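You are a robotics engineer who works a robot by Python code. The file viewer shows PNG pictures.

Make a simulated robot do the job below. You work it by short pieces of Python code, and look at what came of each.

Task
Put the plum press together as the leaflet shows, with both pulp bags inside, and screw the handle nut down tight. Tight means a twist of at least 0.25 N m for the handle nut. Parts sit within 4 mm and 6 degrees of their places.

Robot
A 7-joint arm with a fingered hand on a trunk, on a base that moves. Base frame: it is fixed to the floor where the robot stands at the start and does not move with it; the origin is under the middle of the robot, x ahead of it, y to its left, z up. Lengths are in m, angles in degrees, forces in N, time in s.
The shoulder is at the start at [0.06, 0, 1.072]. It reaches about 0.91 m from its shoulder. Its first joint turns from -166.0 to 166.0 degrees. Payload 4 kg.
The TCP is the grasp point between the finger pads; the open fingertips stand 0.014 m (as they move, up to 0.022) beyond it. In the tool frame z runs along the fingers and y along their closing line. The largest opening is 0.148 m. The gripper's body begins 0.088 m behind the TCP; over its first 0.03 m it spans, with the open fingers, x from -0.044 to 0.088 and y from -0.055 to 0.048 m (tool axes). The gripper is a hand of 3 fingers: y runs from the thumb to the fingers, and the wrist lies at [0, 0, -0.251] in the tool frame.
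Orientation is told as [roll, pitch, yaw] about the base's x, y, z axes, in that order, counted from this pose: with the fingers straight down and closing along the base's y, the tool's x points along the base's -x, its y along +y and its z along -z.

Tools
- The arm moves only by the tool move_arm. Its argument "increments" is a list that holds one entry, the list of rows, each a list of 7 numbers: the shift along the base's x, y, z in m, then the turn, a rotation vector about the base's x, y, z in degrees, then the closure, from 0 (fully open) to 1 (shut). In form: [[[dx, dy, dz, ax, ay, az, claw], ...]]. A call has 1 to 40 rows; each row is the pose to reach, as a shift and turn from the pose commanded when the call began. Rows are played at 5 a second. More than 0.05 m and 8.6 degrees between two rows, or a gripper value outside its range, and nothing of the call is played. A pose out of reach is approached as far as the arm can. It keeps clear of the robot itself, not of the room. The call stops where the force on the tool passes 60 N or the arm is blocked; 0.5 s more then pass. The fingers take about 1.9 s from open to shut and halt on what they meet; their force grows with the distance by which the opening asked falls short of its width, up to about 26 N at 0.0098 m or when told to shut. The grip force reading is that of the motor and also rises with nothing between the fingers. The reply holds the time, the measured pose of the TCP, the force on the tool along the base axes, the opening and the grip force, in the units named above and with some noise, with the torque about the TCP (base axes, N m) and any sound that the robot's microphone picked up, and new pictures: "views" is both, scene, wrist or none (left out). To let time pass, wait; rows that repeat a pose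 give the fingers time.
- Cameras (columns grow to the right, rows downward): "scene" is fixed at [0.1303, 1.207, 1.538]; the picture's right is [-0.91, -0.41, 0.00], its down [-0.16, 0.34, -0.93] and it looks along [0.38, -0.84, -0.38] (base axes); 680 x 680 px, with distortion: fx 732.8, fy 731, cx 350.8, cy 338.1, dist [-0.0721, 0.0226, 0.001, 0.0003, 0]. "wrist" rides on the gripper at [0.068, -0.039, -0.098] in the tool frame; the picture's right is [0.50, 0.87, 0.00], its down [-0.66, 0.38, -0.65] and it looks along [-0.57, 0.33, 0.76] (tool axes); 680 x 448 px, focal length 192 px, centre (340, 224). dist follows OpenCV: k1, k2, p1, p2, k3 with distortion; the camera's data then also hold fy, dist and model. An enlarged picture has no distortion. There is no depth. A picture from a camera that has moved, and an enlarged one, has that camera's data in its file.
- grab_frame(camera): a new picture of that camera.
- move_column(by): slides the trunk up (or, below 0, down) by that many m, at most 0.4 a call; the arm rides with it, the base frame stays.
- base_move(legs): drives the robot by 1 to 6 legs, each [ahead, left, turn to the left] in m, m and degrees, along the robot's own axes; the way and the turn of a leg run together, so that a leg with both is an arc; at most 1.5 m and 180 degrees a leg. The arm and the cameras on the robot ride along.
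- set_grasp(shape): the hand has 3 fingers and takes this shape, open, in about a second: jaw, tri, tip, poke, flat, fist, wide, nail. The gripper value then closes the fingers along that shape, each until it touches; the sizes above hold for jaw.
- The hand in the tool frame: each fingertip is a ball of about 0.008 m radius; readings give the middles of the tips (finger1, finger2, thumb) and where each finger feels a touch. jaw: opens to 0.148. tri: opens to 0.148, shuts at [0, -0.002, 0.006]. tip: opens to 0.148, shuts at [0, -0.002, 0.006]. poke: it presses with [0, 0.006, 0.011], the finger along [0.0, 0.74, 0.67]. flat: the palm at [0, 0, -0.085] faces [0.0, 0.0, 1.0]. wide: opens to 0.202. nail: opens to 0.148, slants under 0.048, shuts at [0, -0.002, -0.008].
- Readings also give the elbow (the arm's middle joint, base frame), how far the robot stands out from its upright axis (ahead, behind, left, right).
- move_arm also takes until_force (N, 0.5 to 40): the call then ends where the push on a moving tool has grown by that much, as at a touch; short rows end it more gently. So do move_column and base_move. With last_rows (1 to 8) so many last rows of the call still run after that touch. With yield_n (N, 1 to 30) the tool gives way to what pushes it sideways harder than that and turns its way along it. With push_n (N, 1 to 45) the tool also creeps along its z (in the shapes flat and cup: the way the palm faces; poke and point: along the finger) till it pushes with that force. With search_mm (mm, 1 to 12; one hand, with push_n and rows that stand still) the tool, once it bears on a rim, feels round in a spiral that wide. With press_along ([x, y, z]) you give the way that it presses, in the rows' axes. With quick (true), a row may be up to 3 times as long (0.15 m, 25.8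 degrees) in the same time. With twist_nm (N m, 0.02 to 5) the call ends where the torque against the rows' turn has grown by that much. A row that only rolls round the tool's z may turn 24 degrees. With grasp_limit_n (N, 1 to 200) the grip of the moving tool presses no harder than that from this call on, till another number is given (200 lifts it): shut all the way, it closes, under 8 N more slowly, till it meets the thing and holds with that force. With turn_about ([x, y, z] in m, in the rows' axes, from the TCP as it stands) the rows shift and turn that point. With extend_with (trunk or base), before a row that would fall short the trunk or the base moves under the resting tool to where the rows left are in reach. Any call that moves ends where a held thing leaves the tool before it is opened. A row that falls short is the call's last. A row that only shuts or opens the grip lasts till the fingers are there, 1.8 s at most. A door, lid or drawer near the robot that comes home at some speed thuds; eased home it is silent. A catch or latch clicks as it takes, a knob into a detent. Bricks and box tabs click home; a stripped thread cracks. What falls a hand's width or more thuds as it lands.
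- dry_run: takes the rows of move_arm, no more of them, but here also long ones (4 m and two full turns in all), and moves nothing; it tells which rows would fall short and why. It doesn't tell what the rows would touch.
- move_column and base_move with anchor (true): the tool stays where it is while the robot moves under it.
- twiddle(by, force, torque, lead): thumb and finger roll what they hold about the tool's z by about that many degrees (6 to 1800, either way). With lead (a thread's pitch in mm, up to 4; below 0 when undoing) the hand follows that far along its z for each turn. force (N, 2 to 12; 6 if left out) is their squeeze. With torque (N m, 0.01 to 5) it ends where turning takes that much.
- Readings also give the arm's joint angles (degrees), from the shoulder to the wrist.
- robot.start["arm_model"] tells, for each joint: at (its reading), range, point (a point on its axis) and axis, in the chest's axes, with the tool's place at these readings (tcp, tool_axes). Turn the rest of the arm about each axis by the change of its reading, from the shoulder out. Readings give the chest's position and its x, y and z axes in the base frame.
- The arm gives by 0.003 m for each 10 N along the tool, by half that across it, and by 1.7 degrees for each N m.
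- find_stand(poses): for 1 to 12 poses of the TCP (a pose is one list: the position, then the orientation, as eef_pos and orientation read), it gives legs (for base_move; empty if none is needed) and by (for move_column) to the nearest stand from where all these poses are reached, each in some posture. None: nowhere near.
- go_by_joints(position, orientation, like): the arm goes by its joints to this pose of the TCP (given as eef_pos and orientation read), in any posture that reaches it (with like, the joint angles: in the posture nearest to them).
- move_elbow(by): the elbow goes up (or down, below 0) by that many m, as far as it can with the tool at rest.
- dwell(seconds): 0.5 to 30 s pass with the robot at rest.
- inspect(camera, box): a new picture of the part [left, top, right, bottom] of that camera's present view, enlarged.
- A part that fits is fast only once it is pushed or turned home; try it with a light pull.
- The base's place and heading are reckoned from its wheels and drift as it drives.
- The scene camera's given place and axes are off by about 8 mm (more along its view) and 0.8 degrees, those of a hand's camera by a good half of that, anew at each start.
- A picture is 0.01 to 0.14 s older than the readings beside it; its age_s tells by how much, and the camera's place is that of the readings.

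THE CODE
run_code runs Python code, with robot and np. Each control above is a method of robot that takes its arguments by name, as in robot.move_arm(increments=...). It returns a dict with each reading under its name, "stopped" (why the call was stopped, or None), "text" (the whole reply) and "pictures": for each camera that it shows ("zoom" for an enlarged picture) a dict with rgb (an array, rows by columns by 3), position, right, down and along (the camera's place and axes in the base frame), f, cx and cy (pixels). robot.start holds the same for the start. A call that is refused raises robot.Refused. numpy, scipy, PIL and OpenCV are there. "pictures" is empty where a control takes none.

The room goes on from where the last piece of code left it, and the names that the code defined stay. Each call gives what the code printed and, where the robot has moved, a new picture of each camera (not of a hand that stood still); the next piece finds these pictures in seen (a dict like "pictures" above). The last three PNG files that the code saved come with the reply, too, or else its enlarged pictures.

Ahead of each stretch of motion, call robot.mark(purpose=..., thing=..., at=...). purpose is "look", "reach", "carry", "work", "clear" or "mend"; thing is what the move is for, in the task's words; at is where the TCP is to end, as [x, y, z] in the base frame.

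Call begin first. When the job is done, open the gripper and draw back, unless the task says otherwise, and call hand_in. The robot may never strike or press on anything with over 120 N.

Request:
begin()

```text
The code runs in /workdir/runs/start0.
clock: 0.0
eef_pos: [0.2539, -0.2252, 1.1652]
orientation: [-0.1, 0.0, 0.0]
wrist_force: [-0.9, 0.3, -0.2]
torque: [0.02, 0.03, 0.0]
opening: 0.1475
grip_force: 0.1
shape: jaw
fingertips: [[0.0704, 0.0414, 0.0062], [-0.0713, 0.0408, 0.0057], [-0.0001, -0.0823, 0.0058]]
joint angles: [9.1, -13.6, -32.3, 106.2, -7.2, 85.4, -130.1]
elbow: [0.0092, -0.0145, 1.4059]
trunk travel left (down, up): [-0.507, 0.083]
robot x, y, heading: [-0.0014, 0.001, 0.1]
stands out: [0.337, 0.285, 0.325, 0.315]
chest position: [-0.0011, -0.0003, 1.0704]
chest axes: [[1.0, 0.0, 0.0], [0.0, 1.0, 0.0], [0.0, 0.0, 1.0]]
at 0 s; pictures: scene, wrist
```

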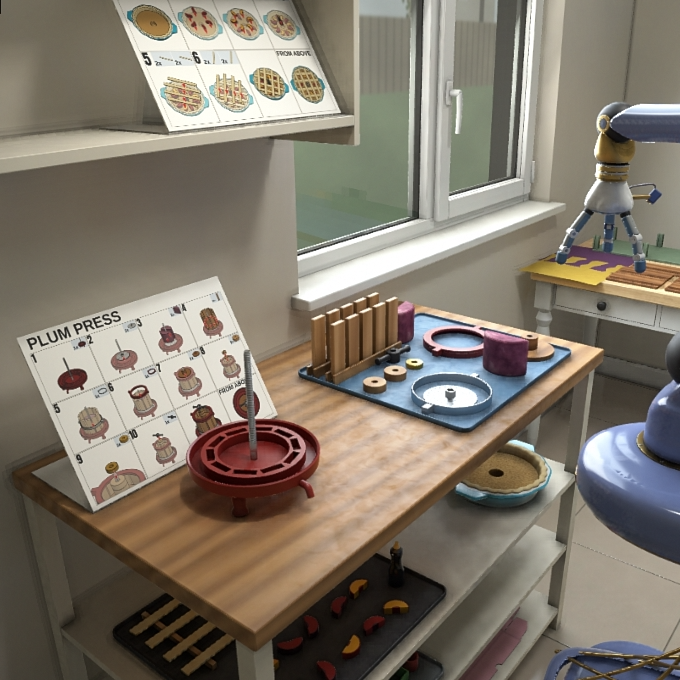

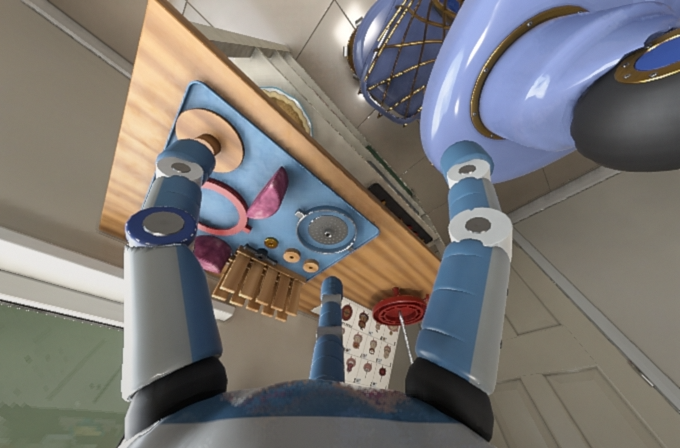

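```python
from PIL import Image
import os
print(robot.start.keys())
for k,v in robot.start.items():
    if k not in ('pictures',): print(k, v)
for c,p in robot.start['pictures'].items():
    print(c,{k:v for k,v in p.items() if k!='rgb'})
def zoom(cam,box,name):
    r=robot.inspect(camera=cam,box=box)
    p=r['pictures']['zoom']
    Image.fromarray(p['rgb']).save(name)
    return p
z1=zoom('scene',[10,270,280,520],'leaf.png')
z2=zoom('scene',[290,270,580,450],'tray.png')
z3=zoom('scene',[160,330,340,530],'base.png')
print({k:v for k,v in z1.items() if k!='rgb'}, z1['rgb'].shape)
```

```text
dict_keys(['stopped', 'text', 'clock', 'eef_pos', 'orientation', 'wrist_force', 'torque', 'opening', 'grip_force', 'shape', 'fingertips', 'joint angles', 'elbow', 'trunk travel left (down, up)', 'robot x, y, heading', 'stands out', 'chest position', 'chest axes', 'pictures', 'arm_model'])
stopped None
text clock: 0.0
eef_pos: [0.2539, -0.2252, 1.1652]
orientation: [-0.1, 0.0, 0.0]
wrist_force: [-0.9, 0.3, -0.2]
torque: [0.02, 0.03, 0.0]
opening: 0.1475
grip_force: 0.1
shape: jaw
fingertips: [[0.0704, 0.0414, 0.0062], [-0.0713, 0.0408, 0.0057], [-0.0001, -0.0823, 0.0058]]
joint angles: [9.1, -13.6, -32.3, 106.2, -7.2, 85.4, -130.1]
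elbow: [0.0092, -0.0145, 1.4059]
trunk travel left (down, up): [-0.507, 0.083]
robot x, y, heading: [-0.0014, 0.001, 0.1]
stands out: [0.337, 0.285, 0.325, 0.315]
chest position: [-0.0011, -0.0003, 1.0704]
chest axes: [[1.0, 0.0, 0.0], [0.0, 1.0, 0.0], [0.0, 0.0, 1.0]]
clock 0.0
eef_pos [0.2539, -0.2252, 1.1652]
orientation [-0.1, 0.0, 0.0]
wrist_force [-0.9, 0.3, -0.2]
torque [0.02, 0.03, 0.0]
opening 0.1475
grip_force 0.1
shape jaw
fingertips [[0.0704, 0.0414, 0.0062], [-0.0713, 0.0408, 0.0057], [-0.0001, -0.0823, 0.0058]]
joint angles [9.1, -13.6, -32.3, 106.2, -7.2, 85.4, -130.1]
elbow [0.0092, -0.0145, 1.4059]
trunk travel left (down, up) [-0.507, 0.083]
robot x, y, heading [-0.0014, 0.001, 0.1]
stands out [0.337, 0.285, 0.325, 0.315]
chest position [-0.0011, -0.0003, 1.0704]
chest axes [[1.0, 0.0, 0.0], [0.0, 1.0, 0.0], [0.0, 0.0, 1.0]]
arm_model {'at': [9.12, -13.58, -32.29, 106.17, -7.23, 85.41, -130.1], 'range': [[-164.0, 164.0], [-84.0, 118.0], [-147.0, 147.0], [2.0, 147.0], [-164.0, 164.0], [-115.0, 115.0], [-172.0, 172.0]], 'point': [[0.06, 0.0, -0.1617], [0.06, 0.0, 0.0002], [0.0366, 0.0037, 0.0984], [0.0085, -0.0115, 0.3346], [0.0867, -0.0834, 0.3624], [0.2544, -0.2245, 0.3448], [0.2544, -0.2245, 0.2748]], 'axis': [[0.0, 0.0, -1.0], [0.1585, 0.9874, 0.0], [-0.2319, 0.0372, 0.972], [0.6467, 0.7523, 0.1255], [0.7625, -0.642, -0.0801], [0.6441, 0.7649, 0.0], [0.0, 0.0, -1.0]], 'slides': [False, False, False, False, False, False, False], 'tcp': [0.2544, -0.2245, 0.0941], 'tool_axes': [[-1.0, 0.0001, 0.0], [0.0001, 1.0, 0.0], [0.0, 0.0, -1.0]]}
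scene {'position': array([0.1303, 1.207 , 1.538 ]), 'right': array([-0.9112, -0.412 ,  0.    ]), 'down': array([-0.1558,  0.3447, -0.9257]), 'along': array([ 0.3814, -0.8435, -0.3782]), 'f': 732.8, 'cx': 350.8, 'cy': 338.1, 'fy': 731.0, 'dist': array([-0.0721,  0.0226,  0.001 ,  0.0003,  0.    ]), 'model': 'radial', 'age_s': 0.066}
wrist {'position': array([ 0.1852, -0.2639,  1.2641]), 'right': array([-5.003e-01,  8.658e-01,  2.000e-04]), 'down': array([0.6538, 0.3777, 0.6557]), 'along': array([ 0.5677,  0.3283, -0.755 ]), 'f': 192.0, 'cx': 340.0, 'cy': 224.0, 'age_s': 0.023}
{'position': array([0.1303, 1.207 , 1.538 ]), 'right': array([-0.9112, -0.412 ,  0.    ]), 'down': array([-0.1558,  0.3447, -0.9257]), 'along': array([ 0.3814, -0.8435, -0.3782]), 'f': 1801.9, 'cx': 854.1, 'cy': 197.2, 'age_s': 0.066} (680, 680, 3)
at 0 s; pictures: leaf.png, tray.png, base.png
```

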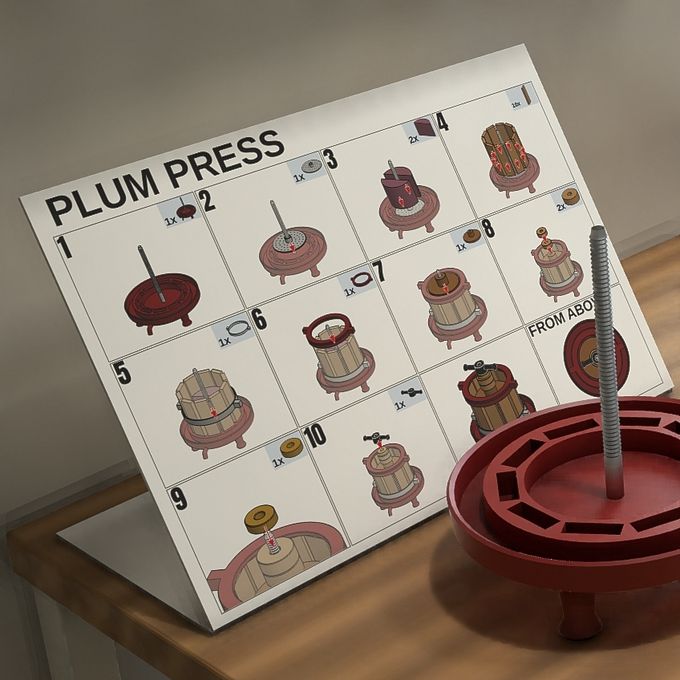

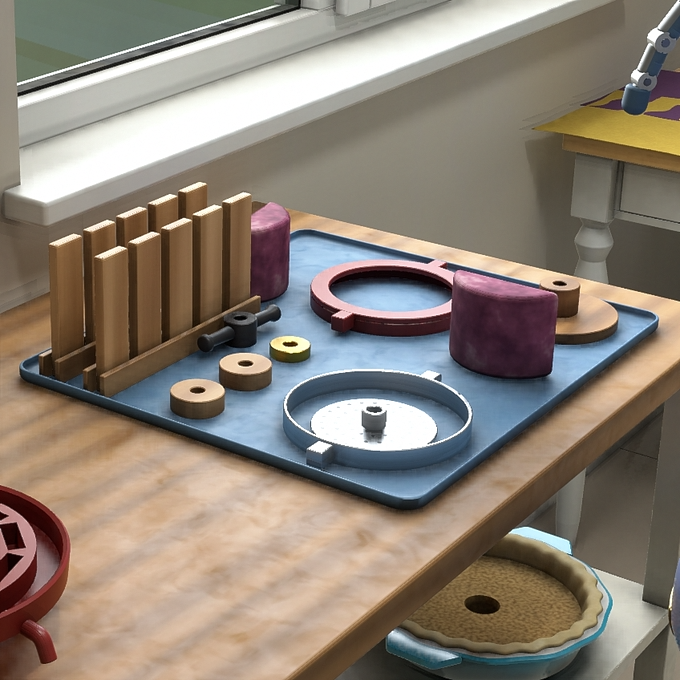

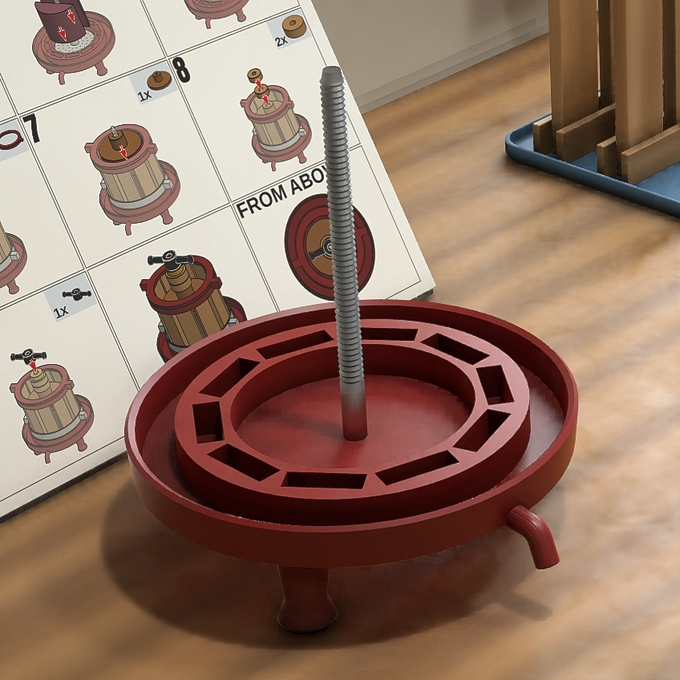

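```python
z=zoom('scene',[25,325,145,445],'l1.png')
z=zoom('scene',[125,285,245,405],'l2.png')
z=zoom('scene',[60,400,180,520],'l3.png')
```

```text
at 0 s; pictures: l1.png, l2.png, l3.png
```

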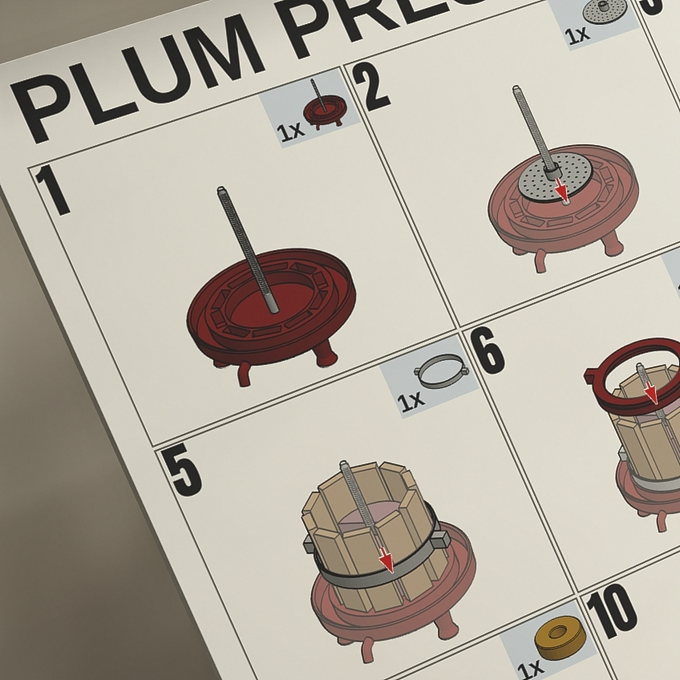

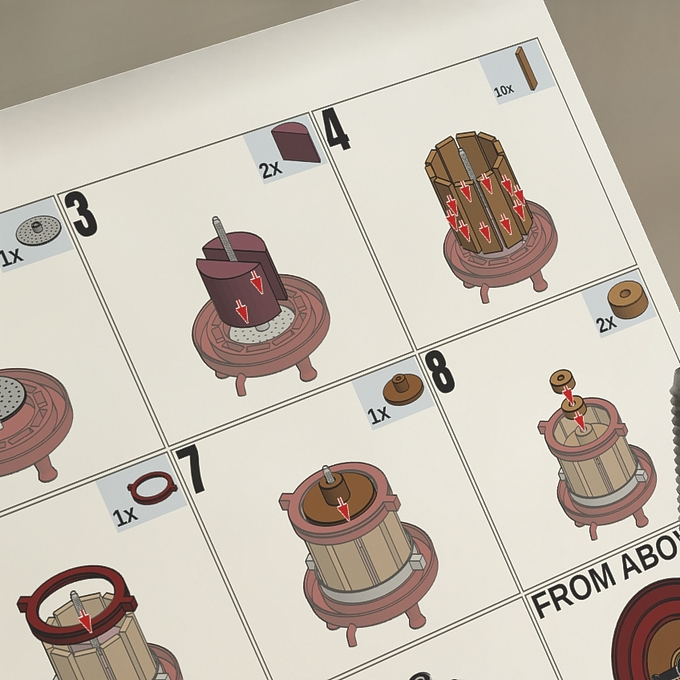

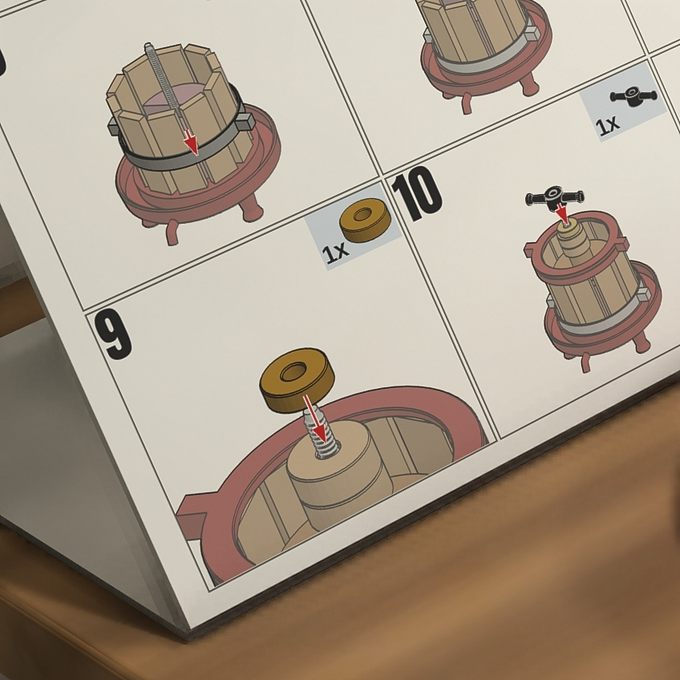

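```python
z=zoom('scene',[165,340,285,460],'l4.png')
zt1=zoom('scene',[295,280,425,410],'t1.png')
zt2=zoom('scene',[400,300,570,440],'t2.png')
```

```text
at 0 s; pictures: l4.png, t1.png, t2.png
```

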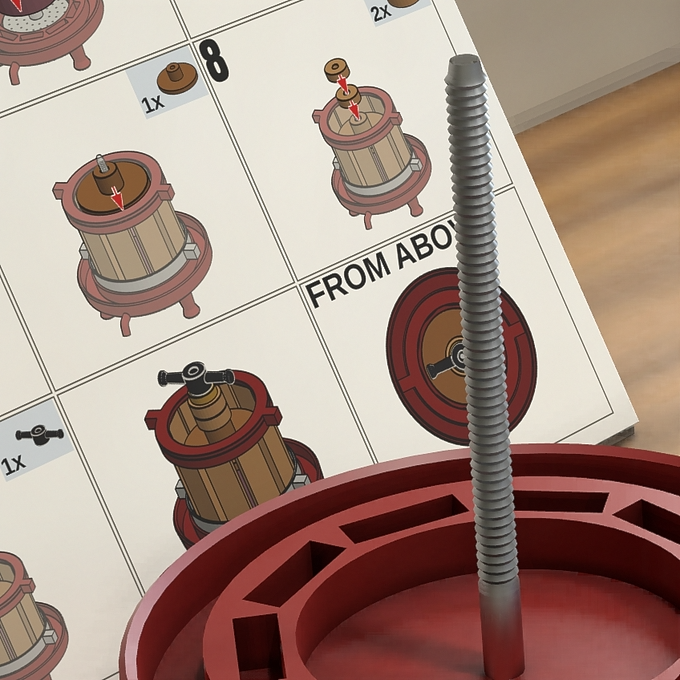

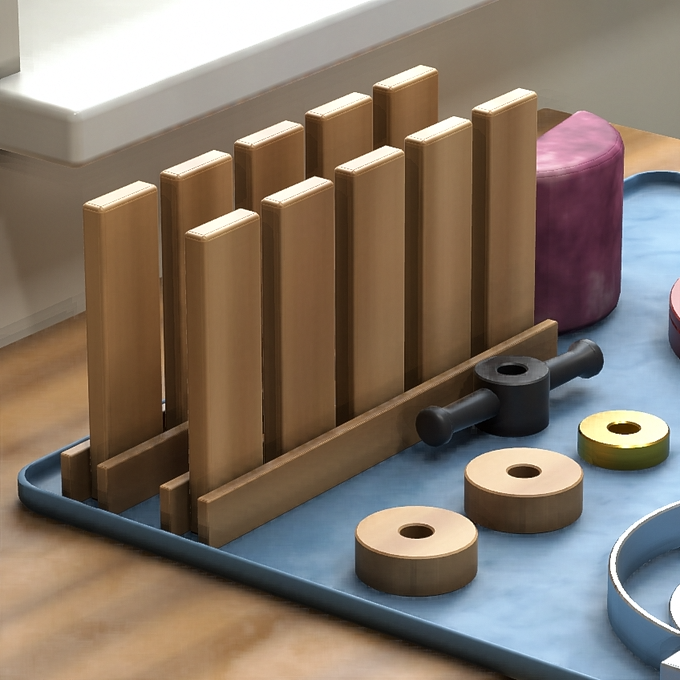

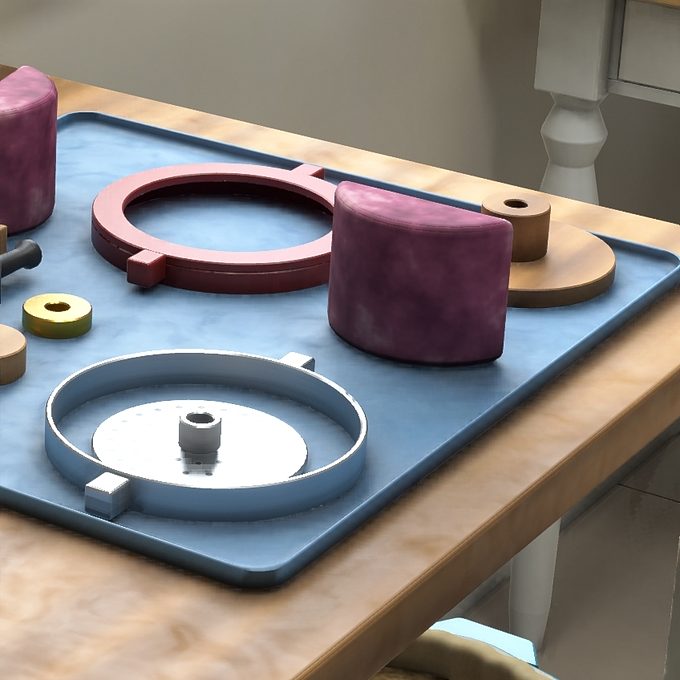

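```python
import cv2
from scipy.spatial.transform import Rotation as Rot
def ray(p,u,v):
    f=p['f']; fy=p.get('fy',f)
    if 'dist' in p and p['dist'] is not None:
        K=np.array([[f,0,p['cx']],[0,fy,p['cy']],[0,0,1]])
        x,y=cv2.undistortPoints(np.array([[[u,v]]],float),K,np.array(p['dist']))[0,0]
    else:
        x=(u-p['cx'])/f; y=(v-p['cy'])/fy
    d=x*np.array(p['right'])+y*np.array(p['down'])+np.array(p['along'])
    return np.array(p['position']),d/np.linalg.norm(d)
def onz(p,u,v,z):
    o,d=ray(p,u,v); return o+d*(z-o[2])/d[2]
def proj(p,X):
    X=np.atleast_2d(X)-np.array(p['position'])
    x=X@p['right']/(X@p['along']); y=X@p['down']/(X@p['along'])
    if 'dist' in p and p['dist'] is not None:
        k1,k2,p1,p2,k3=p['dist']; r2=x*x+y*y; c=1+k1*r2+k2*r2*r2+k3*r2**3
        x,y=x*c+2*p1*x*y+p2*(r2+2*x*x), y*c+p1*(r2+2*y*y)+2*p2*x*y
    return np.stack([p['cx']+p['f']*x,p['cy']+p.get('fy',p['f'])*y],1)
def tri(*obs):
    A=np.zeros((3,3));b=np.zeros(3);R=[]
    for p,u,v in obs:
        o,d=ray(p,u,v);M=np.eye(3)-np.outer(d,d);A+=M;b+=M@o;R.append((o,M))
    X=np.linalg.solve(A,b)
    return X,[float(np.linalg.norm(M@(X-o))) for o,M in R]
np.set_printoptions(precision=4,suppress=True,linewidth=150)
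w1=zoom('wrist',[160,70,400,330],'w1.png')
w2=zoom('wrist',[205,190,375,330],'w2.png')
w3=zoom('wrist',[335,265,455,385],'w3.png')
for w in (w1,w2,w3): print({k:v for k,v in w.items() if k!='rgb'},w['rgb'].shape)
```

```text
{'position': array([ 0.1852, -0.2639,  1.2641]), 'right': array([-0.5003,  0.8658,  0.0002]), 'down': array([0.6538, 0.3777, 0.6557]), 'along': array([ 0.5677,  0.3283, -0.755 ]), 'f': 330.8, 'cx': 443.4, 'cy': 265.4, 'age_s': 0.023} (448, 680, 3)
{'position': array([ 0.1852, -0.2639,  1.2641]), 'right': array([-0.5003,  0.8658,  0.0002]), 'down': array([0.6538, 0.3777, 0.6557]), 'along': array([ 0.5677,  0.3283, -0.755 ]), 'f': 614.3, 'cx': 500.0, 'cy': 108.8, 'age_s': 0.023} (448, 680, 3)
{'position': array([ 0.1852, -0.2639,  1.2641]), 'right': array([-0.5003,  0.8658,  0.0002]), 'down': array([0.6538, 0.3777, 0.6557]), 'along': array([ 0.5677,  0.3283, -0.755 ]), 'f': 716.6, 'cx': 134.7, 'cy': -153.1, 'age_s': 0.023} (448, 680, 3)
at 0 s; pictures: w1.png, w2.png, w3.png
```

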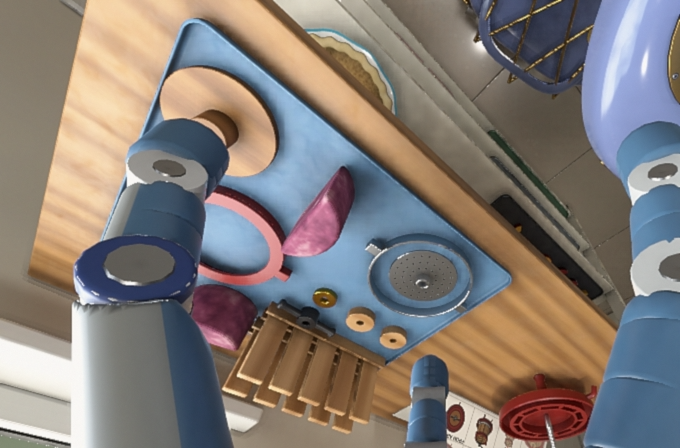

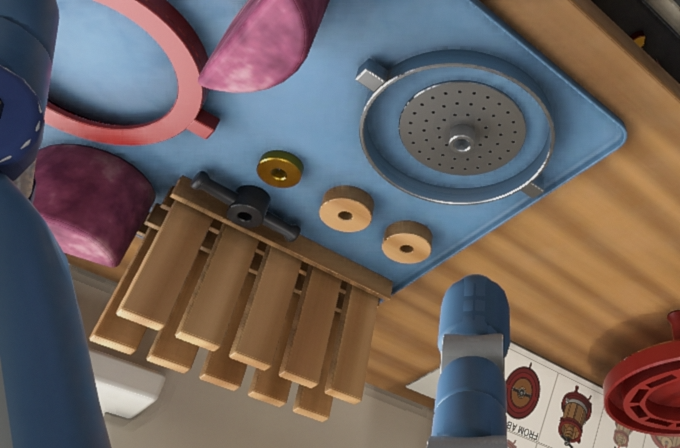

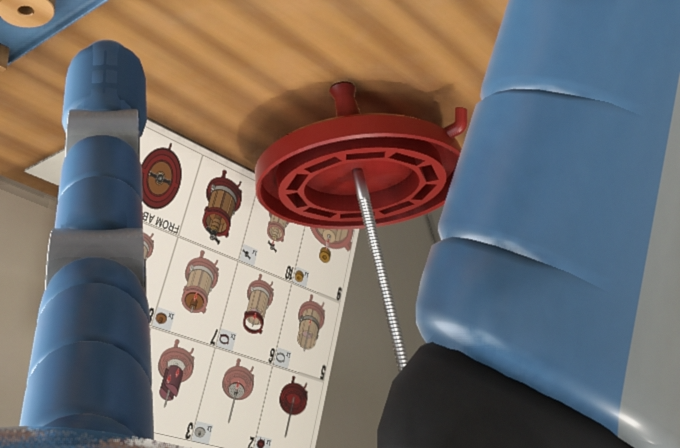

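```python
pts={'washer':((zt1,623,428),(w2,279,173)),
'blockA':((zt1,524,470),(w2,345,215)),
'blockB':((zt1,417,531),(w2,406,248)),
'nut':((zt1,512,369),(w2,245,216)),
'hub':((zt2,200,418),(w2,461,143)),
'spfoot':((z3,355,434),(w3,358,172)),
'stave_front_l':((zt1,223,224),(w2,344,395)),
'stave_front_r':((zt1,505,100),(w2,141,322)),
'stave_back_l':((zt1,120,196),(w2,310,416)),
'stave_back_r':((zt1,406,77),(w2,113,346)),
'traycorner':((zt2,262,575),(w2,622,135)),
}
for k,o in pts.items():
    X,e=tri(*o); print(k,X,np.round(e,4))
```

```text
washer [ 0.6307 -0.2308  0.8724] [0.0131 0.0131]
blockA [ 0.6491 -0.1597  0.8788] [0.013 0.013]
blockB [ 0.6677 -0.0878  0.8784] [0.0132 0.0132]
nut [ 0.6862 -0.242   0.8869] [0.0134 0.0134]
hub [ 0.5095 -0.1082  0.8795] [0.0121 0.0121]
spfoot [0.7141 0.3215 0.9071] [0.0132 0.0132]
stave_front_l [ 0.7555 -0.098   0.9943] [0.0122 0.0122]
stave_front_r [ 0.7062 -0.2842  0.9966] [0.0133 0.0133]
stave_back_l [ 0.8091 -0.1119  0.9953] [0.014 0.014]
stave_back_r [ 0.7588 -0.2979  0.996 ] [0.0135 0.0135]
traycorner [0.4418 0.0155 0.8655] [0.0128 0.0128]
at 0 s; pictures: none, as the robot has not moved
```

```python
def Rtool(o):
    return Rot.from_euler('xyz',o,degrees=True).as_matrix()@np.diag([-1.,1,-1])
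S=robot.start
R0=Rtool(S['orientation']);P0=np.array(S['eef_pos'])
tips=P0+np.array(S['fingertips'])@R0.T
zh=zoom('scene',[540,130,680,285],'h.png')
print(tips, proj(zh,tips))
zb=zoom('scene',[400,380,680,680],'b.png')
wb=zoom('wrist',[300,0,680,250],'wb.png')
```

```text
[[ 0.1835 -0.1838  1.1589]
 [ 0.3252 -0.1844  1.1594]
 [ 0.254  -0.3075  1.1595]] [[444.7803 588.4037]
 [107.4691 549.8116]
 [307.1179 501.5859]]
at 0 s; pictures: h.png, b.png, wb.png
```

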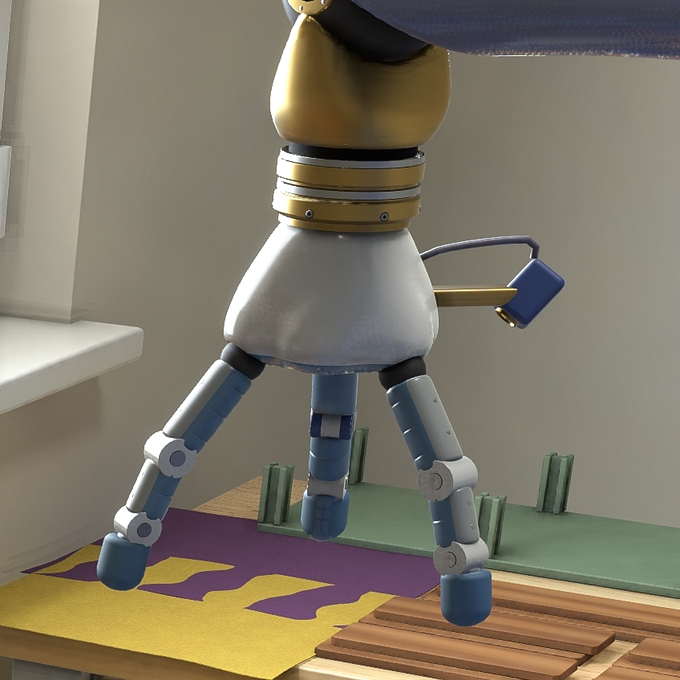

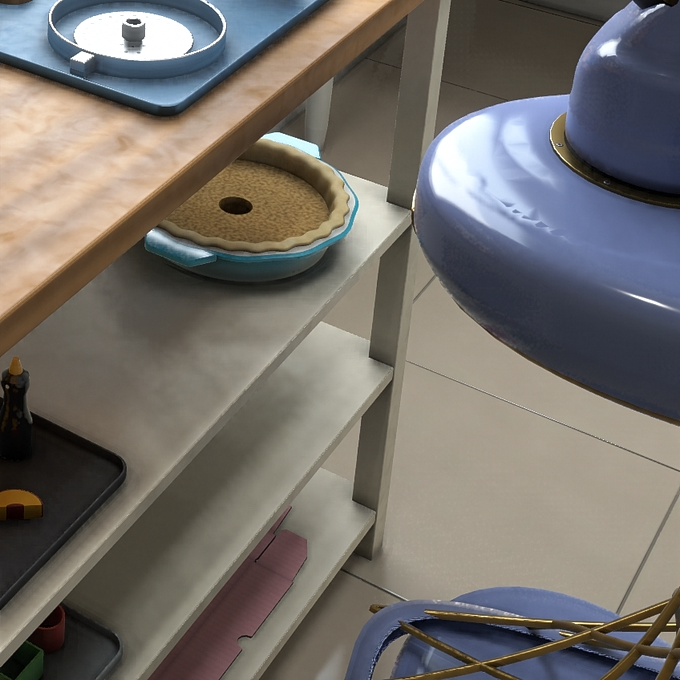

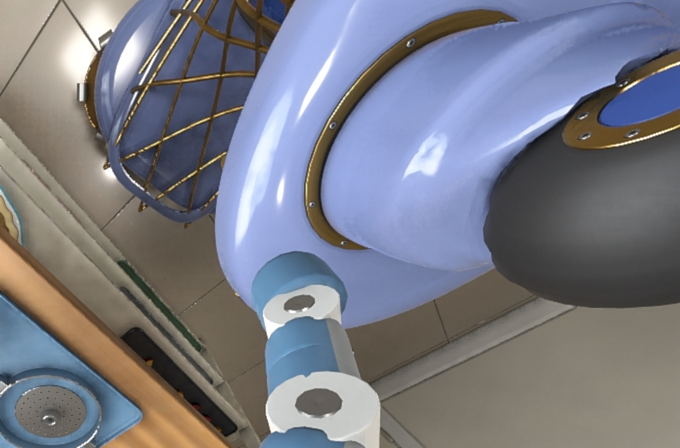

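```python
sc=S['pictures']['scene']; wr=S['pictures']['wrist']
print('torso btn',tri((zb,413,210),(wb,237,293)))
for uv in [(142,208),(187,225),(107,165)]:
    print('basket',tri((zb,374,608),(wb,*uv)))
for z in (0.0,0.05,0.1,0.15,0.2): print('bumper',z,onz(wb,80,90,z))
# table edge
for z in (0.85,0.86):
    print(z,[onz(sc,*uv,z) for uv in [(255,635),(604,350),(410,303),(13,468)]])
    print([onz(wr,*uv,z) for uv in [(156,0),(435,258),(101,225)]])
import time
for pose in ([0.81,-0.11,1.0,0,0,0],[0.76,-0.30,1.02,0,0,0],[0.714,0.32,1.13,0,0,0],[0.76,0.37,1.05,0,0,0],[0.51,-0.108,0.875,0,0,0]):
    r=robot.find_stand(poses=[pose]); print(pose,r['text'])
```

```text
torso btn (array([0.2315, 0.0254, 0.8194]), [0.009965665135000606, 0.009965665135000565])
basket (array([ 0.2382, -0.0259,  0.3533]), [0.026579458049862163, 0.02657945804986211])
basket (array([0.2203, 0.0598, 0.4341]), [0.014317622654965546, 0.014317622654965535])
basket (array([ 0.2302, -0.131 ,  0.2501]), [0.011603102349926201, 0.01160310234992617])
bumper 0.0 [ 0.1514 -0.2567  0.    ]
bumper 0.05 [ 0.1527 -0.2569  0.05  ]
bumper 0.1 [ 0.154  -0.2572  0.1   ]
bumper 0.15 [ 0.1554 -0.2575  0.15  ]
bumper 0.2 [ 0.1567 -0.2578  0.2   ]
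0.85 [array([0.5276, 0.6199, 0.85  ]), array([ 0.2378, -0.5099,  0.85  ]), array([ 0.7802, -0.6348,  0.85  ]), array([1.1152, 0.4649, 0.85  ])]
[array([ 0.2627, -0.5205,  0.85  ]), array([0.4678, 0.27  , 0.85  ]), array([ 0.8428, -0.6756,  0.85  ])]
0.86 [array([0.5218, 0.6284, 0.86  ]), array([ 0.2362, -0.4849,  0.86  ]), array([ 0.7707, -0.6081,  0.86  ]), array([1.1008, 0.4757, 0.86  ])]
[array([ 0.2608, -0.5143,  0.86  ]), array([0.461 , 0.2571, 0.86  ]), array([ 0.8269, -0.6657,  0.86  ])]
[0.81, -0.11, 1.0, 0, 0, 0] legs: [[0.15, -0.075, 0.0], [0.0, 0.0, -15.0]]
by: 0.0
[0.76, -0.3, 1.02, 0, 0, 0] legs: [[0.15, -0.075, 0.0], [0.0, 0.0, -15.0]]
by: 0.0
[0.714, 0.32, 1.13, 0, 0, 0] legs: [[0.225, 0.45, 0.0]]
by: 0.0
[0.76, 0.37, 1.05, 0, 0, 0] legs: [[0.225, 0.45, 0.0]]
by: 0.0
[0.51, -0.108, 0.875, 0, 0, 0] legs: []
by: 0.0
at 0 s; pictures: scene, wrist
```

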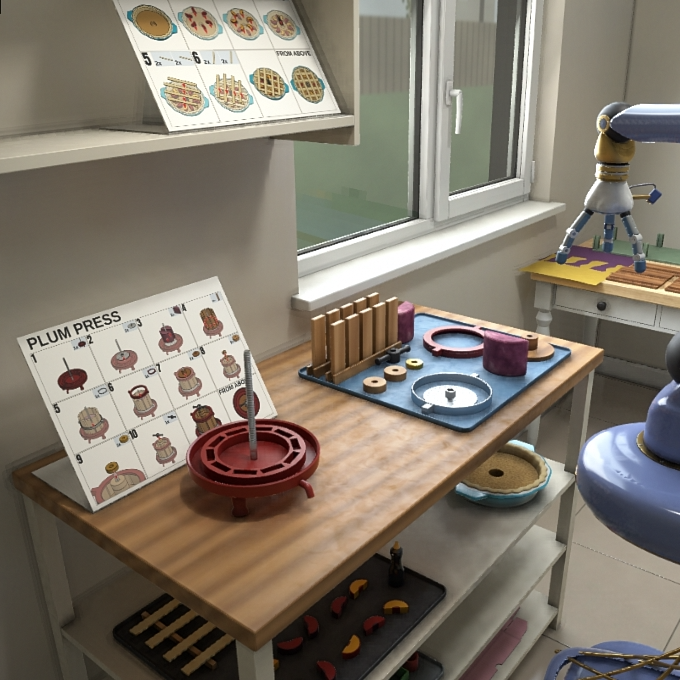

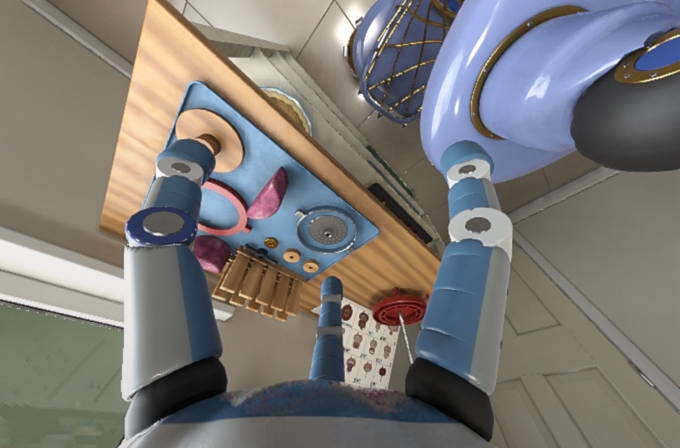

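```python
for uv in [(273,0),(250,70),(232,125),(219,180),(216,230),(222,265),(237,293),(255,310),(350,327),(420,305),(490,270)]:
    print('torso',onz(wb,*uv,0.83))
for uv in [(130,40),(108,120),(107,165),(120,185),(142,208),(187,225),(215,210)]:
    print('basket',onz(wb,*uv,0.3),onz(wb,*uv,0.4))
for uv in [(95,60),(85,90),(90,120),(103,137),(105,38)]:
    print('base',onz(wb,*uv,0.1))
AM=S['arm_model']
def fk(q):
    Rr=np.eye(3);t=np.zeros(3);pts=[]
    for i in range(7):
        a=np.array(AM['axis'][i]);a=a/np.linalg.norm(a);p=np.array(AM['point'][i])
        pts.append(Rr@p+t)
        Ri=Rot.from_rotvec(a*np.radians(q[i]-AM['at'][i])).as_matrix()
        t=Rr@(p-Ri@p)+t;Rr=Rr@Ri
    return Rr@np.array(AM['tcp'])+t, Rr@np.array(AM['tool_axes']).T, pts
for e in (2,5,10,15,20,25,30,40):
    q=list(AM['at']);q[3]=e
    p,R_,pts=fk(q);print(e,np.linalg.norm(pts[5]-pts[1]))
print(fk([0,0,0,0,0,0,0]))
```

```text
torso [ 0.0457 -0.151   0.83  ]
torso [ 0.0844 -0.1342  0.83  ]
torso [ 0.1205 -0.1185  0.83  ]
torso [ 0.1604 -0.0952  0.83  ]
torso [ 0.1982 -0.0613  0.83  ]
torso [ 0.2238 -0.025   0.83  ]
torso [0.2402 0.0193 0.83  ]
torso [0.2449 0.0591 0.83  ]
torso [0.1957 0.196  0.83  ]
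torso [0.1287 0.2459 0.83  ]
torso [0.0596 0.2716 0.83  ]
basket [ 0.0489 -0.2113  0.3   ] [ 0.063  -0.2167  0.4   ]
basket [ 0.1704 -0.1808  0.3   ] [ 0.172  -0.1894  0.4   ]
basket [ 0.2391 -0.1373  0.3   ] [ 0.2335 -0.1504  0.4   ]
basket [ 0.2566 -0.0879  0.3   ] [ 0.2492 -0.1062  0.4   ]
basket [ 0.2695 -0.0117  0.3   ] [ 0.2608 -0.0379  0.4   ]
basket [0.2427 0.1126 0.3   ] [0.2367 0.0735 0.4   ]
basket [0.1815 0.1496 0.3   ] [0.1819 0.1067 0.4   ]
base [ 0.0899 -0.2535  0.1   ]
base [ 0.1477 -0.2463  0.1   ]
base [ 0.191  -0.2045  0.1   ]
base [ 0.2036 -0.1553  0.1   ]
base [ 0.0473 -0.253   0.1   ]
2 0.6611679334455608
5 0.6625509674461144
10 0.6638470247842412
15 0.6638799007078586
20 0.6626495325630228
25 0.6601582651581166
30 0.6564108463581129
40 0.6451785033148555
(array([0.06  , 0.    , 0.9109]), array([[ 0.    , -1.    , -0.0001],
       [ 1.    ,  0.    , -0.    ],
       [ 0.    , -0.0001,  1.    ]]), [array([ 0.06  ,  0.    , -0.1617]), array([0.06  , 0.    , 0.0002]), array([ 0.06  , -0.0001,  0.1012]), array([ 0.0965, -0.    ,  0.3368]), array([ 0.06  , -0.0001,  0.4403]), array([0.06  , 0.    , 0.6602]), array([0.06  , 0.    , 0.7302])])
at 0 s; pictures: none, as the robot has not moved
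```

```python
ang=np.radians(-14.6); n=np.array([np.cos(ang),np.sin(ang),0]); t=np.array([-np.sin(ang),np.cos(ang),0])
def nt(X): return np.array([X@n,X@t,X[2]])
print('leg foot',nt(onz(zb,372,558,0)),nt(onz(zb,381,553,0)))
for z in (0.85,0.86): print('corner',nt(onz(sc,604,350,z)))
for k,o in pts.items() if isinstance(pts,dict) else []: print(k,nt(tri(*o)[0]))
print('plate hub',nt(onz(zt2,517,203,0.885)), nt(onz(w1,212,125,0.885)))
print('bag1',nt(onz(zt2,420,210,0.935)), nt(onz(w1,322,222,0.935)))
print('bag2',nt(onz(zt1,570,140,0.935)), nt(onz(w1,218,330,0.935)))
print('ring',nt(onz(zt2,228,208,0.875)), nt(onz(w1,228,240,0.875)))
ws=zoom('wrist',[240,20,450,260],'ws.png')
```

```text
leg foot [ 0.3628 -0.3932  0.    ] [ 0.3575 -0.4084  0.    ]
corner [ 0.3586 -0.4334  0.85  ]
corner [ 0.3508 -0.4097  0.86  ]
plate hub [ 0.5038 -0.3225  0.885 ] [ 0.5135 -0.3049  0.885 ]
bag1 [ 0.4884 -0.1629  0.935 ] [ 0.5016 -0.1578  0.935 ]
bag2 [ 0.7754 -0.186   0.935 ] [ 0.7969 -0.167   0.935 ]
ring [ 0.6468 -0.2284  0.875 ] [ 0.6721 -0.2296  0.875 ]
at 0 s; pictures: ws.png
```

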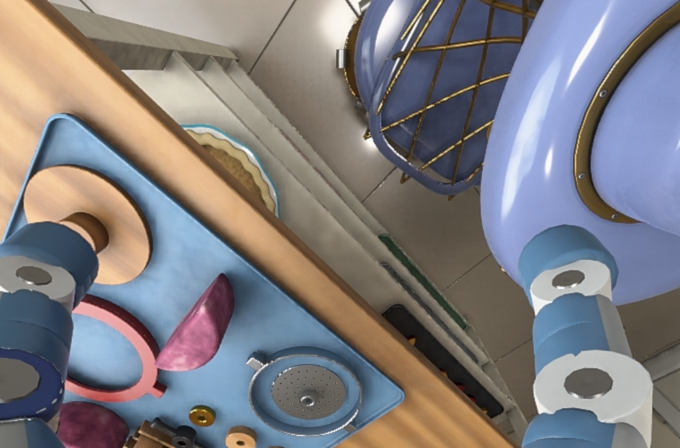

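```python
print('leg foot',nt(onz(ws,235,54,0)),nt(onz(ws,232,46,0)))
for uv in [(178,52),(300,195),(400,300)]: print('shelf1',[nt(onz(ws,*uv,z)) for z in (0.5,0.55,0.6)])
for uv in [(213,60),(330,187),(460,330)]: print('shelf2',[nt(onz(ws,*uv,z)) for z in (0.3,0.35,0.4)])
for uv in [(232,62),(340,180),(500,360)]: print('shelf3',[nt(onz(ws,*uv,z)) for z in (0.1,0.15,0.2)])
for uv in [(20,0),(280,225),(510,447)]: print('top',[nt(onz(ws,*uv,z)) for z in (0.82,0.85)])
# shelf heights from the scene view: the corner at the leg
for uv in [(405,212),(392,368),(375,513)]:
    o,d=ray(zb,*uv); s=(0.36-o@n)/(d@n); print(nt(o+s*d))
```

```text
leg foot [ 0.3989 -0.4077  0.    ] [ 0.3916 -0.422   0.    ]
shelf1 [array([ 0.3993, -0.3941,  0.5   ]), array([ 0.3893, -0.3819,  0.55  ]), array([ 0.3792, -0.3698,  0.6   ])]
shelf1 [array([ 0.4188, -0.1216,  0.5   ]), array([ 0.4075, -0.1273,  0.55  ]), array([ 0.3962, -0.133 ,  0.6   ])]
shelf1 [array([0.4231, 0.1966, 0.5   ]), array([0.4115, 0.1701, 0.55  ]), array([0.3999, 0.1435, 0.6   ])]
shelf2 [array([ 0.401 , -0.3867,  0.3   ]), array([ 0.3929, -0.3775,  0.35  ]), array([ 0.3849, -0.3682,  0.4   ])]
shelf2 [array([ 0.3998, -0.0588,  0.3   ]), array([ 0.3918, -0.0665,  0.35  ]), array([ 0.3838, -0.0743,  0.4   ])]
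shelf2 [array([0.4014, 0.5218, 0.3   ]), array([0.3934, 0.4839, 0.35  ]), array([0.3853, 0.446 , 0.4   ])]
shelf3 [array([ 0.4039, -0.3888,  0.1   ]), array([ 0.3971, -0.3811,  0.15  ]), array([ 0.3903, -0.3733,  0.2   ])]
shelf3 [array([ 0.3984, -0.0199,  0.1   ]), array([ 0.3918, -0.028 ,  0.15  ]), array([ 0.3853, -0.0361,  0.2   ])]
shelf3 [array([0.3977, 0.9163, 0.1   ]), array([0.3912, 0.868 , 0.15  ]), array([0.3847, 0.8196, 0.2   ])]
top [array([ 0.4   , -0.4289,  0.82  ]), array([ 0.3896, -0.414 ,  0.85  ])]
top [array([ 0.3876, -0.1534,  0.82  ]), array([ 0.378 , -0.1571,  0.85  ])]
top [array([0.396 , 0.4324, 0.82  ]), array([0.3859, 0.3891, 0.85  ])]
[ 0.36   -0.3357  0.5447]
[ 0.36   -0.3628  0.3153]
[ 0.36   -0.3731  0.0891]
at 0 s; pictures: none, as the robot has not moved
```

```python
zs=zoom('scene',[220,60,400,200],'s.png')
def onn(p,u,v,nn):
    o,d=ray(p,u,v); s=(nn-o@n)/(d@n); return nt(o+s*d)
print('back edge',nt(onz(sc,13,468,0.85)),nt(onz(sc,300,343,0.85)))
for nn in (0.96,0.98,1.0):
    print(nn,'wall edge',onn(sc,295,140,nn),onn(sc,297,280,nn),'shelf back',onn(sc,0,137,nn),onn(sc,100,128,nn))
for nn in (0.7,0.74,0.78,0.82):
    print(nn,'shelf front',onn(sc,0,155,nn),onn(sc,353,116,nn),onn(sc,353,127,nn),onn(sc,358,143,nn))
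for nn in (0.88,0.92): print('sill',onn(sc,305,297,nn),onn(sc,565,204,nn))
```

```text
back edge [0.962 0.731 0.85 ] [ 0.9567 -0.0065  0.85  ]
0.96 wall edge [ 0.96   -0.0116  1.3354] [ 0.96   -0.0057  1.0111] shelf back [0.96   0.653  1.4079] [0.96   0.4748 1.4046]
0.98 wall edge [ 0.98   -0.0329  1.3319] [ 0.98   -0.0269  1.0018] shelf back [0.98   0.6434 1.4056] [0.98   0.4621 1.4023]
1.0 wall edge [ 1.     -0.0542  1.3283] [ 1.     -0.0482  0.9926] shelf back [1.     0.6337 1.4034] [1.     0.4493 1.3999]
0.7 shelf front [0.7    0.7817 1.4168] [0.7    0.1073 1.4103] [0.7    0.1073 1.3903] [0.7    0.0921 1.3595]
0.74 shelf front [0.74   0.7626 1.4113] [0.74   0.0575 1.4045] [0.74   0.0574 1.3836] [0.74   0.0416 1.3513]
0.78 shelf front [0.78   0.7435 1.4058] [0.78   0.0077 1.3987] [0.78   0.0076 1.3769] [ 0.78   -0.0089  1.3432]
0.82 shelf front [0.82   0.7244 1.4003] [ 0.82   -0.0421  1.3929] [ 0.82   -0.0422  1.3702] [ 0.82   -0.0594  1.3351]
sill [0.88   0.0545 1.0019] [ 0.88   -1.3616  0.9859]
sill [0.92   0.0112 0.9817] [ 0.92   -1.4584  0.9651]
at 0 s; pictures: s.png
```

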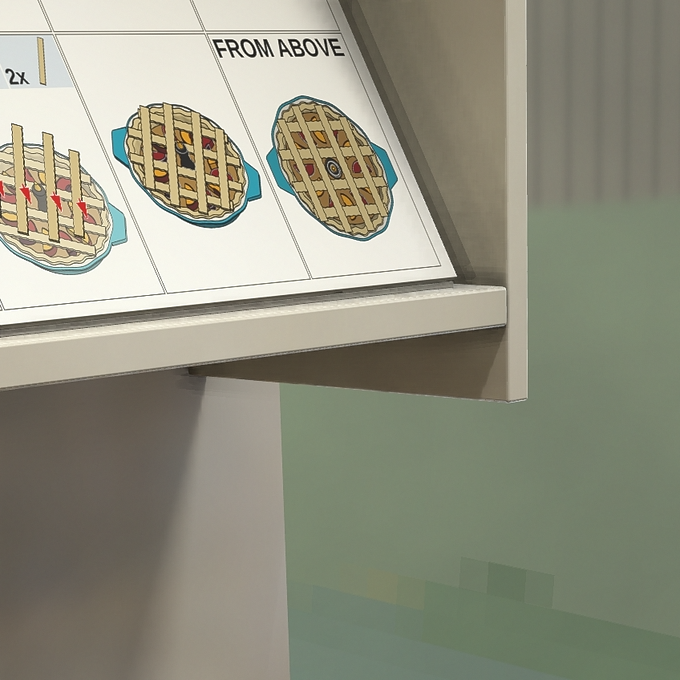

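```python
LOG=[]   # (tag, readings, scene pic, wrist pics)
def W(nn,tt,z): return nn*n+tt*t+np.array([0,0,z])
def brief(r):
    print({k:r.get(k) for k in ('stopped','clock','eef_pos','orientation','wrist_force','torque','opening','grip_force','joint angles','robot x, y, heading','trunk travel left (down, up)')})
def tiles(cam,boxes):
    return [robot.inspect(camera=cam,box=list(b))['pictures']['zoom'] for b in boxes]
def wrist_tiles(k=3):
    w,h=680/k,448/k
    return tiles('wrist',[(round(i*w),round(j*h),round((i+1)*w),round((j+1)*h)) for j in range(k) for i in range(k)])
t0=time.time()
T0=wrist_tiles(3)
SC0=tiles('scene',[(x,y,x+136,y+136) for y in (272,408,544) for x in (0,136,272,408,544)])
print(time.time()-t0,[ (round(p['f']),round(p['cx']),round(p['cy'])) for p in T0])
tgt=W(0.108,0.14,0); th=np.radians(-14.6)
v=Rot.from_rotvec([0,0,-th/2]).apply(tgt-np.array([-0.0014,0.001,0]))/np.sinc(th/2/np.pi)
print(tgt,v)
robot.mark(purpose='reach',thing='strainer plate',at=[0.51,-0.108,0.875])
r=robot.base_move(legs=[[float(v[0]),float(v[1]),-14.7]]); print(r['text'])
r=robot.move_column(by=0.08,anchor=True); print(r['text'])
```

```text
34.421674728393555 [(575, 1018, 671), (577, 340, 674), (575, -338, 671), (573, 1016, 224), (573, 340, 224), (573, -336, 224), (575, 1018, -223), (577, 340, -226), (575, -338, -223)]
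[0.1398 0.1083 0.    ] [0.1268 0.1247 0.    ]
clock: 1.9
eef_pos: [0.3318, -0.1755, 1.1651]
orientation: [0.0, 0.0, -15.2]
wrist_force: [0.8, 0.1, 0.5]
torque: [-0.01, -0.06, 0.04]
opening: 0.1475
grip_force: 0.0
shape: jaw
fingertips: [[0.0704, 0.0414, 0.0062], [-0.0713, 0.0408, 0.0057], [-0.0001, -0.0823, 0.0058]]
joint angles: [9.1, -13.6, -32.3, 106.2, -7.2, 85.4, -130.1]
elbow: [0.1497, 0.0952, 1.4042]
trunk travel left (down, up): [-0.507, 0.083]
robot x, y, heading: [0.1447, 0.1078, -15.2]
stands out: [0.337, 0.34, 0.328, 0.315]
chest position: [0.1447, 0.1072, 1.0719]
chest axes: [[0.965, -0.2622, 0.0002], [0.2622, 0.965, 0.0001], [-0.0002, 0.0, 1.0]]
clock: 3.7
eef_pos: [0.3317, -0.1758, 1.1647]
orientation: [0.0, 0.0, -15.2]
wrist_force: [0.7, -0.3, -0.2]
torque: [-0.03, 0.01, 0.04]
opening: 0.1475
grip_force: 0.1
shape: jaw
fingertips: [[0.0704, 0.0414, 0.0062], [-0.0713, 0.0408, 0.0057], [-0.0001, -0.0823, 0.0058]]
joint angles: [9.4, -11.9, -34.3, 119.1, -7.1, 70.9, -130.8]
elbow: [0.1575, 0.0898, 1.4864]
trunk travel left (down, up): [-0.587, 0.003]
robot x, y, heading: [0.1443, 0.1076, -15.2]
stands out: [0.337, 0.34, 0.328, 0.316]
chest position: [0.1446, 0.1079, 1.1521]
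chest axes: [[0.9651, -0.2619, 0.0], [0.2619, 0.9651, 0.0], [0.0, 0.0, 1.0]]
at 4 s; pictures: scene, wrist, 046_zoom.png, 047_zoom.png, 048_zoom.png
```

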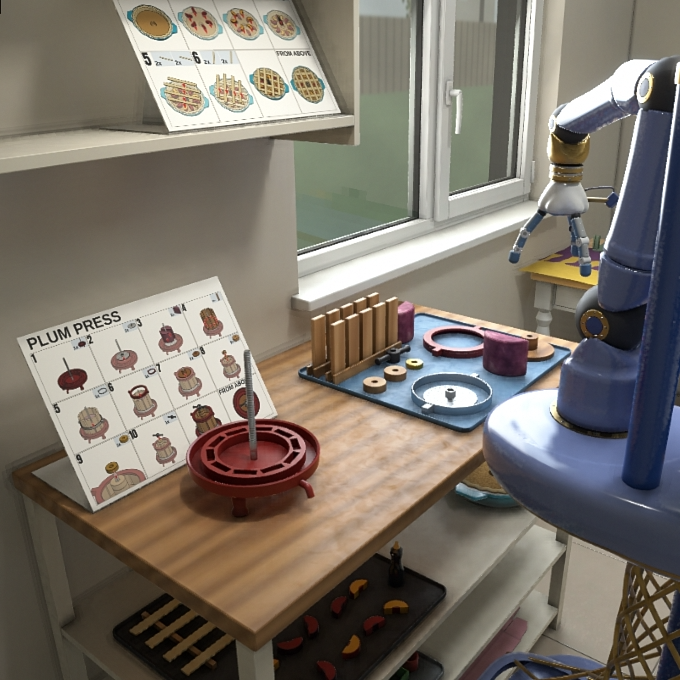

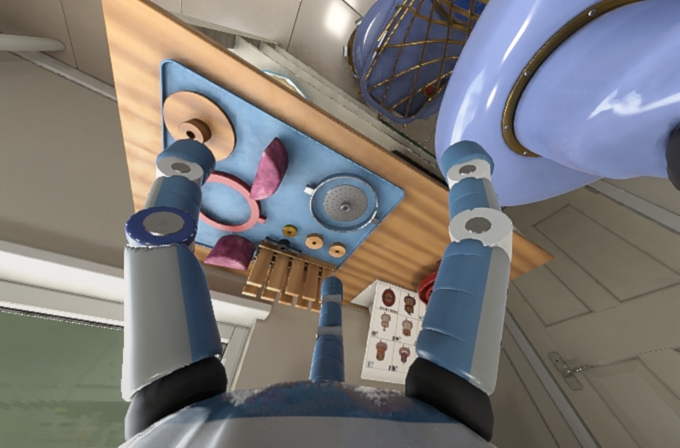

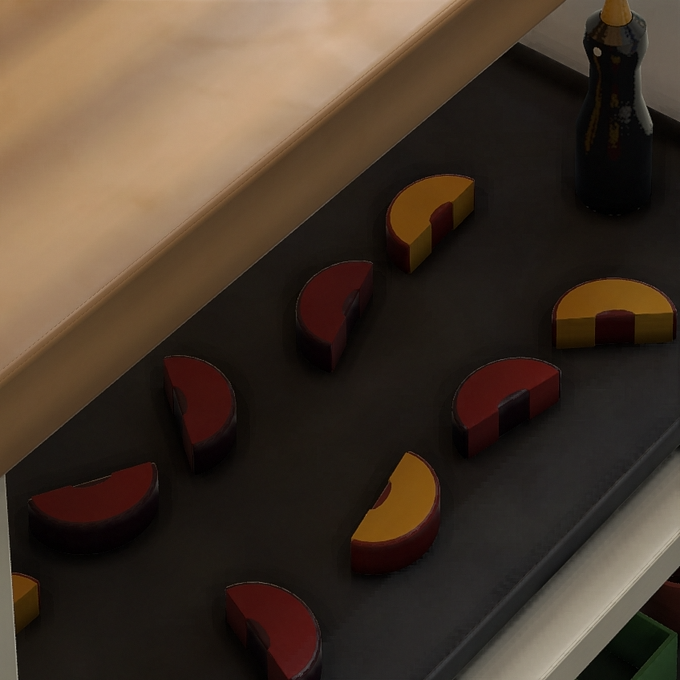

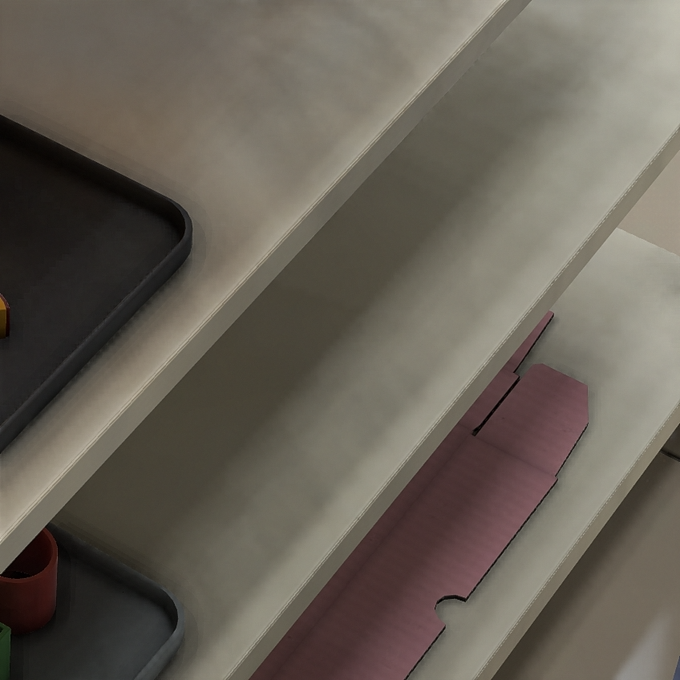

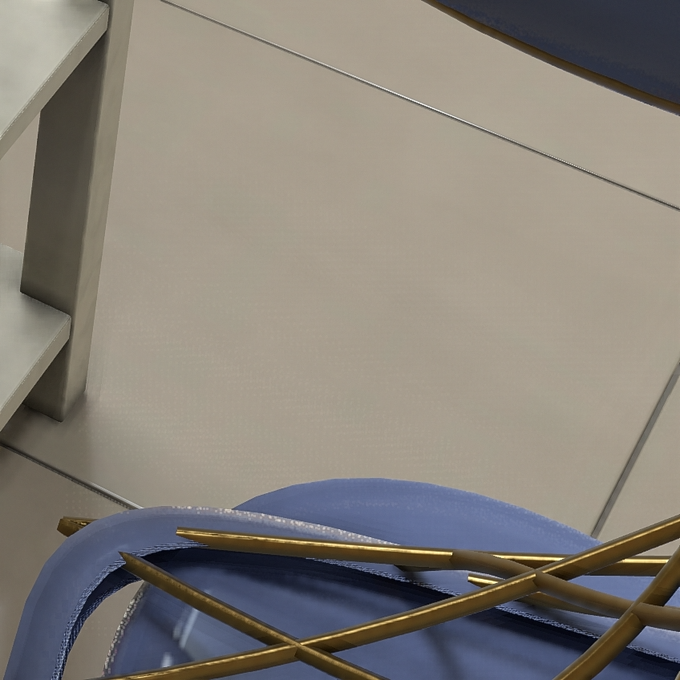

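```python
CUR=r
VIEWS={}
def snap(tag,boxes=None,hand=True):
    """pictures only; the arm does not move"""
    g=robot.grab_frame(camera='wrist')
    ps=[robot.inspect(camera='wrist',box=[int(x) for x in b]) for b in (boxes or [])]
    VIEWS[tag]={'full':g['pictures']['wrist'],'z':[p['pictures']['zoom'] for p in ps],'rep':[g]+ps,'cur':CUR}
    return VIEWS[tag]
V=snap('s1',[(150,50,320,162),(190,130,360,242),(260,160,430,272),(200,215,370,327),(340,250,510,362)])
print([k for k in V['rep'][0].keys()], V['rep'][1]['text'])
for p in [V['full']]+V['z']: print(p['position'],p['along'],p['right'])
def save(p,name): Image.fromarray(p['rgb']).save(name)
save(V['z'][1],'a.png');save(V['z'][2],'b.png');save(V['z'][3],'c.png')
```

```text
['stopped', 'text', 'taken', 'pictures'] 4.00 times; it has an f, cx and cy of its own
[ 0.2567 -0.1949  1.2638] [ 0.6324  0.1668 -0.7565] [-0.255   0.967   0.0001]
[ 0.2567 -0.1949  1.2638] [ 0.6324  0.1668 -0.7565] [-0.255   0.967   0.0001]
[ 0.2567 -0.1949  1.2638] [ 0.6324  0.1668 -0.7565] [-0.255   0.967   0.0001]
[ 0.2567 -0.1949  1.2638] [ 0.6324  0.1668 -0.7565] [-0.255   0.967   0.0001]
[ 0.2567 -0.1949  1.2638] [ 0.6324  0.1668 -0.7565] [-0.255   0.967   0.0001]
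[ 0.2567 -0.1949  1.2638] [ 0.6324  0.1668 -0.7565] [-0.255   0.967   0.0001]
at 4 s; pictures: a.png, b.png, c.png
```

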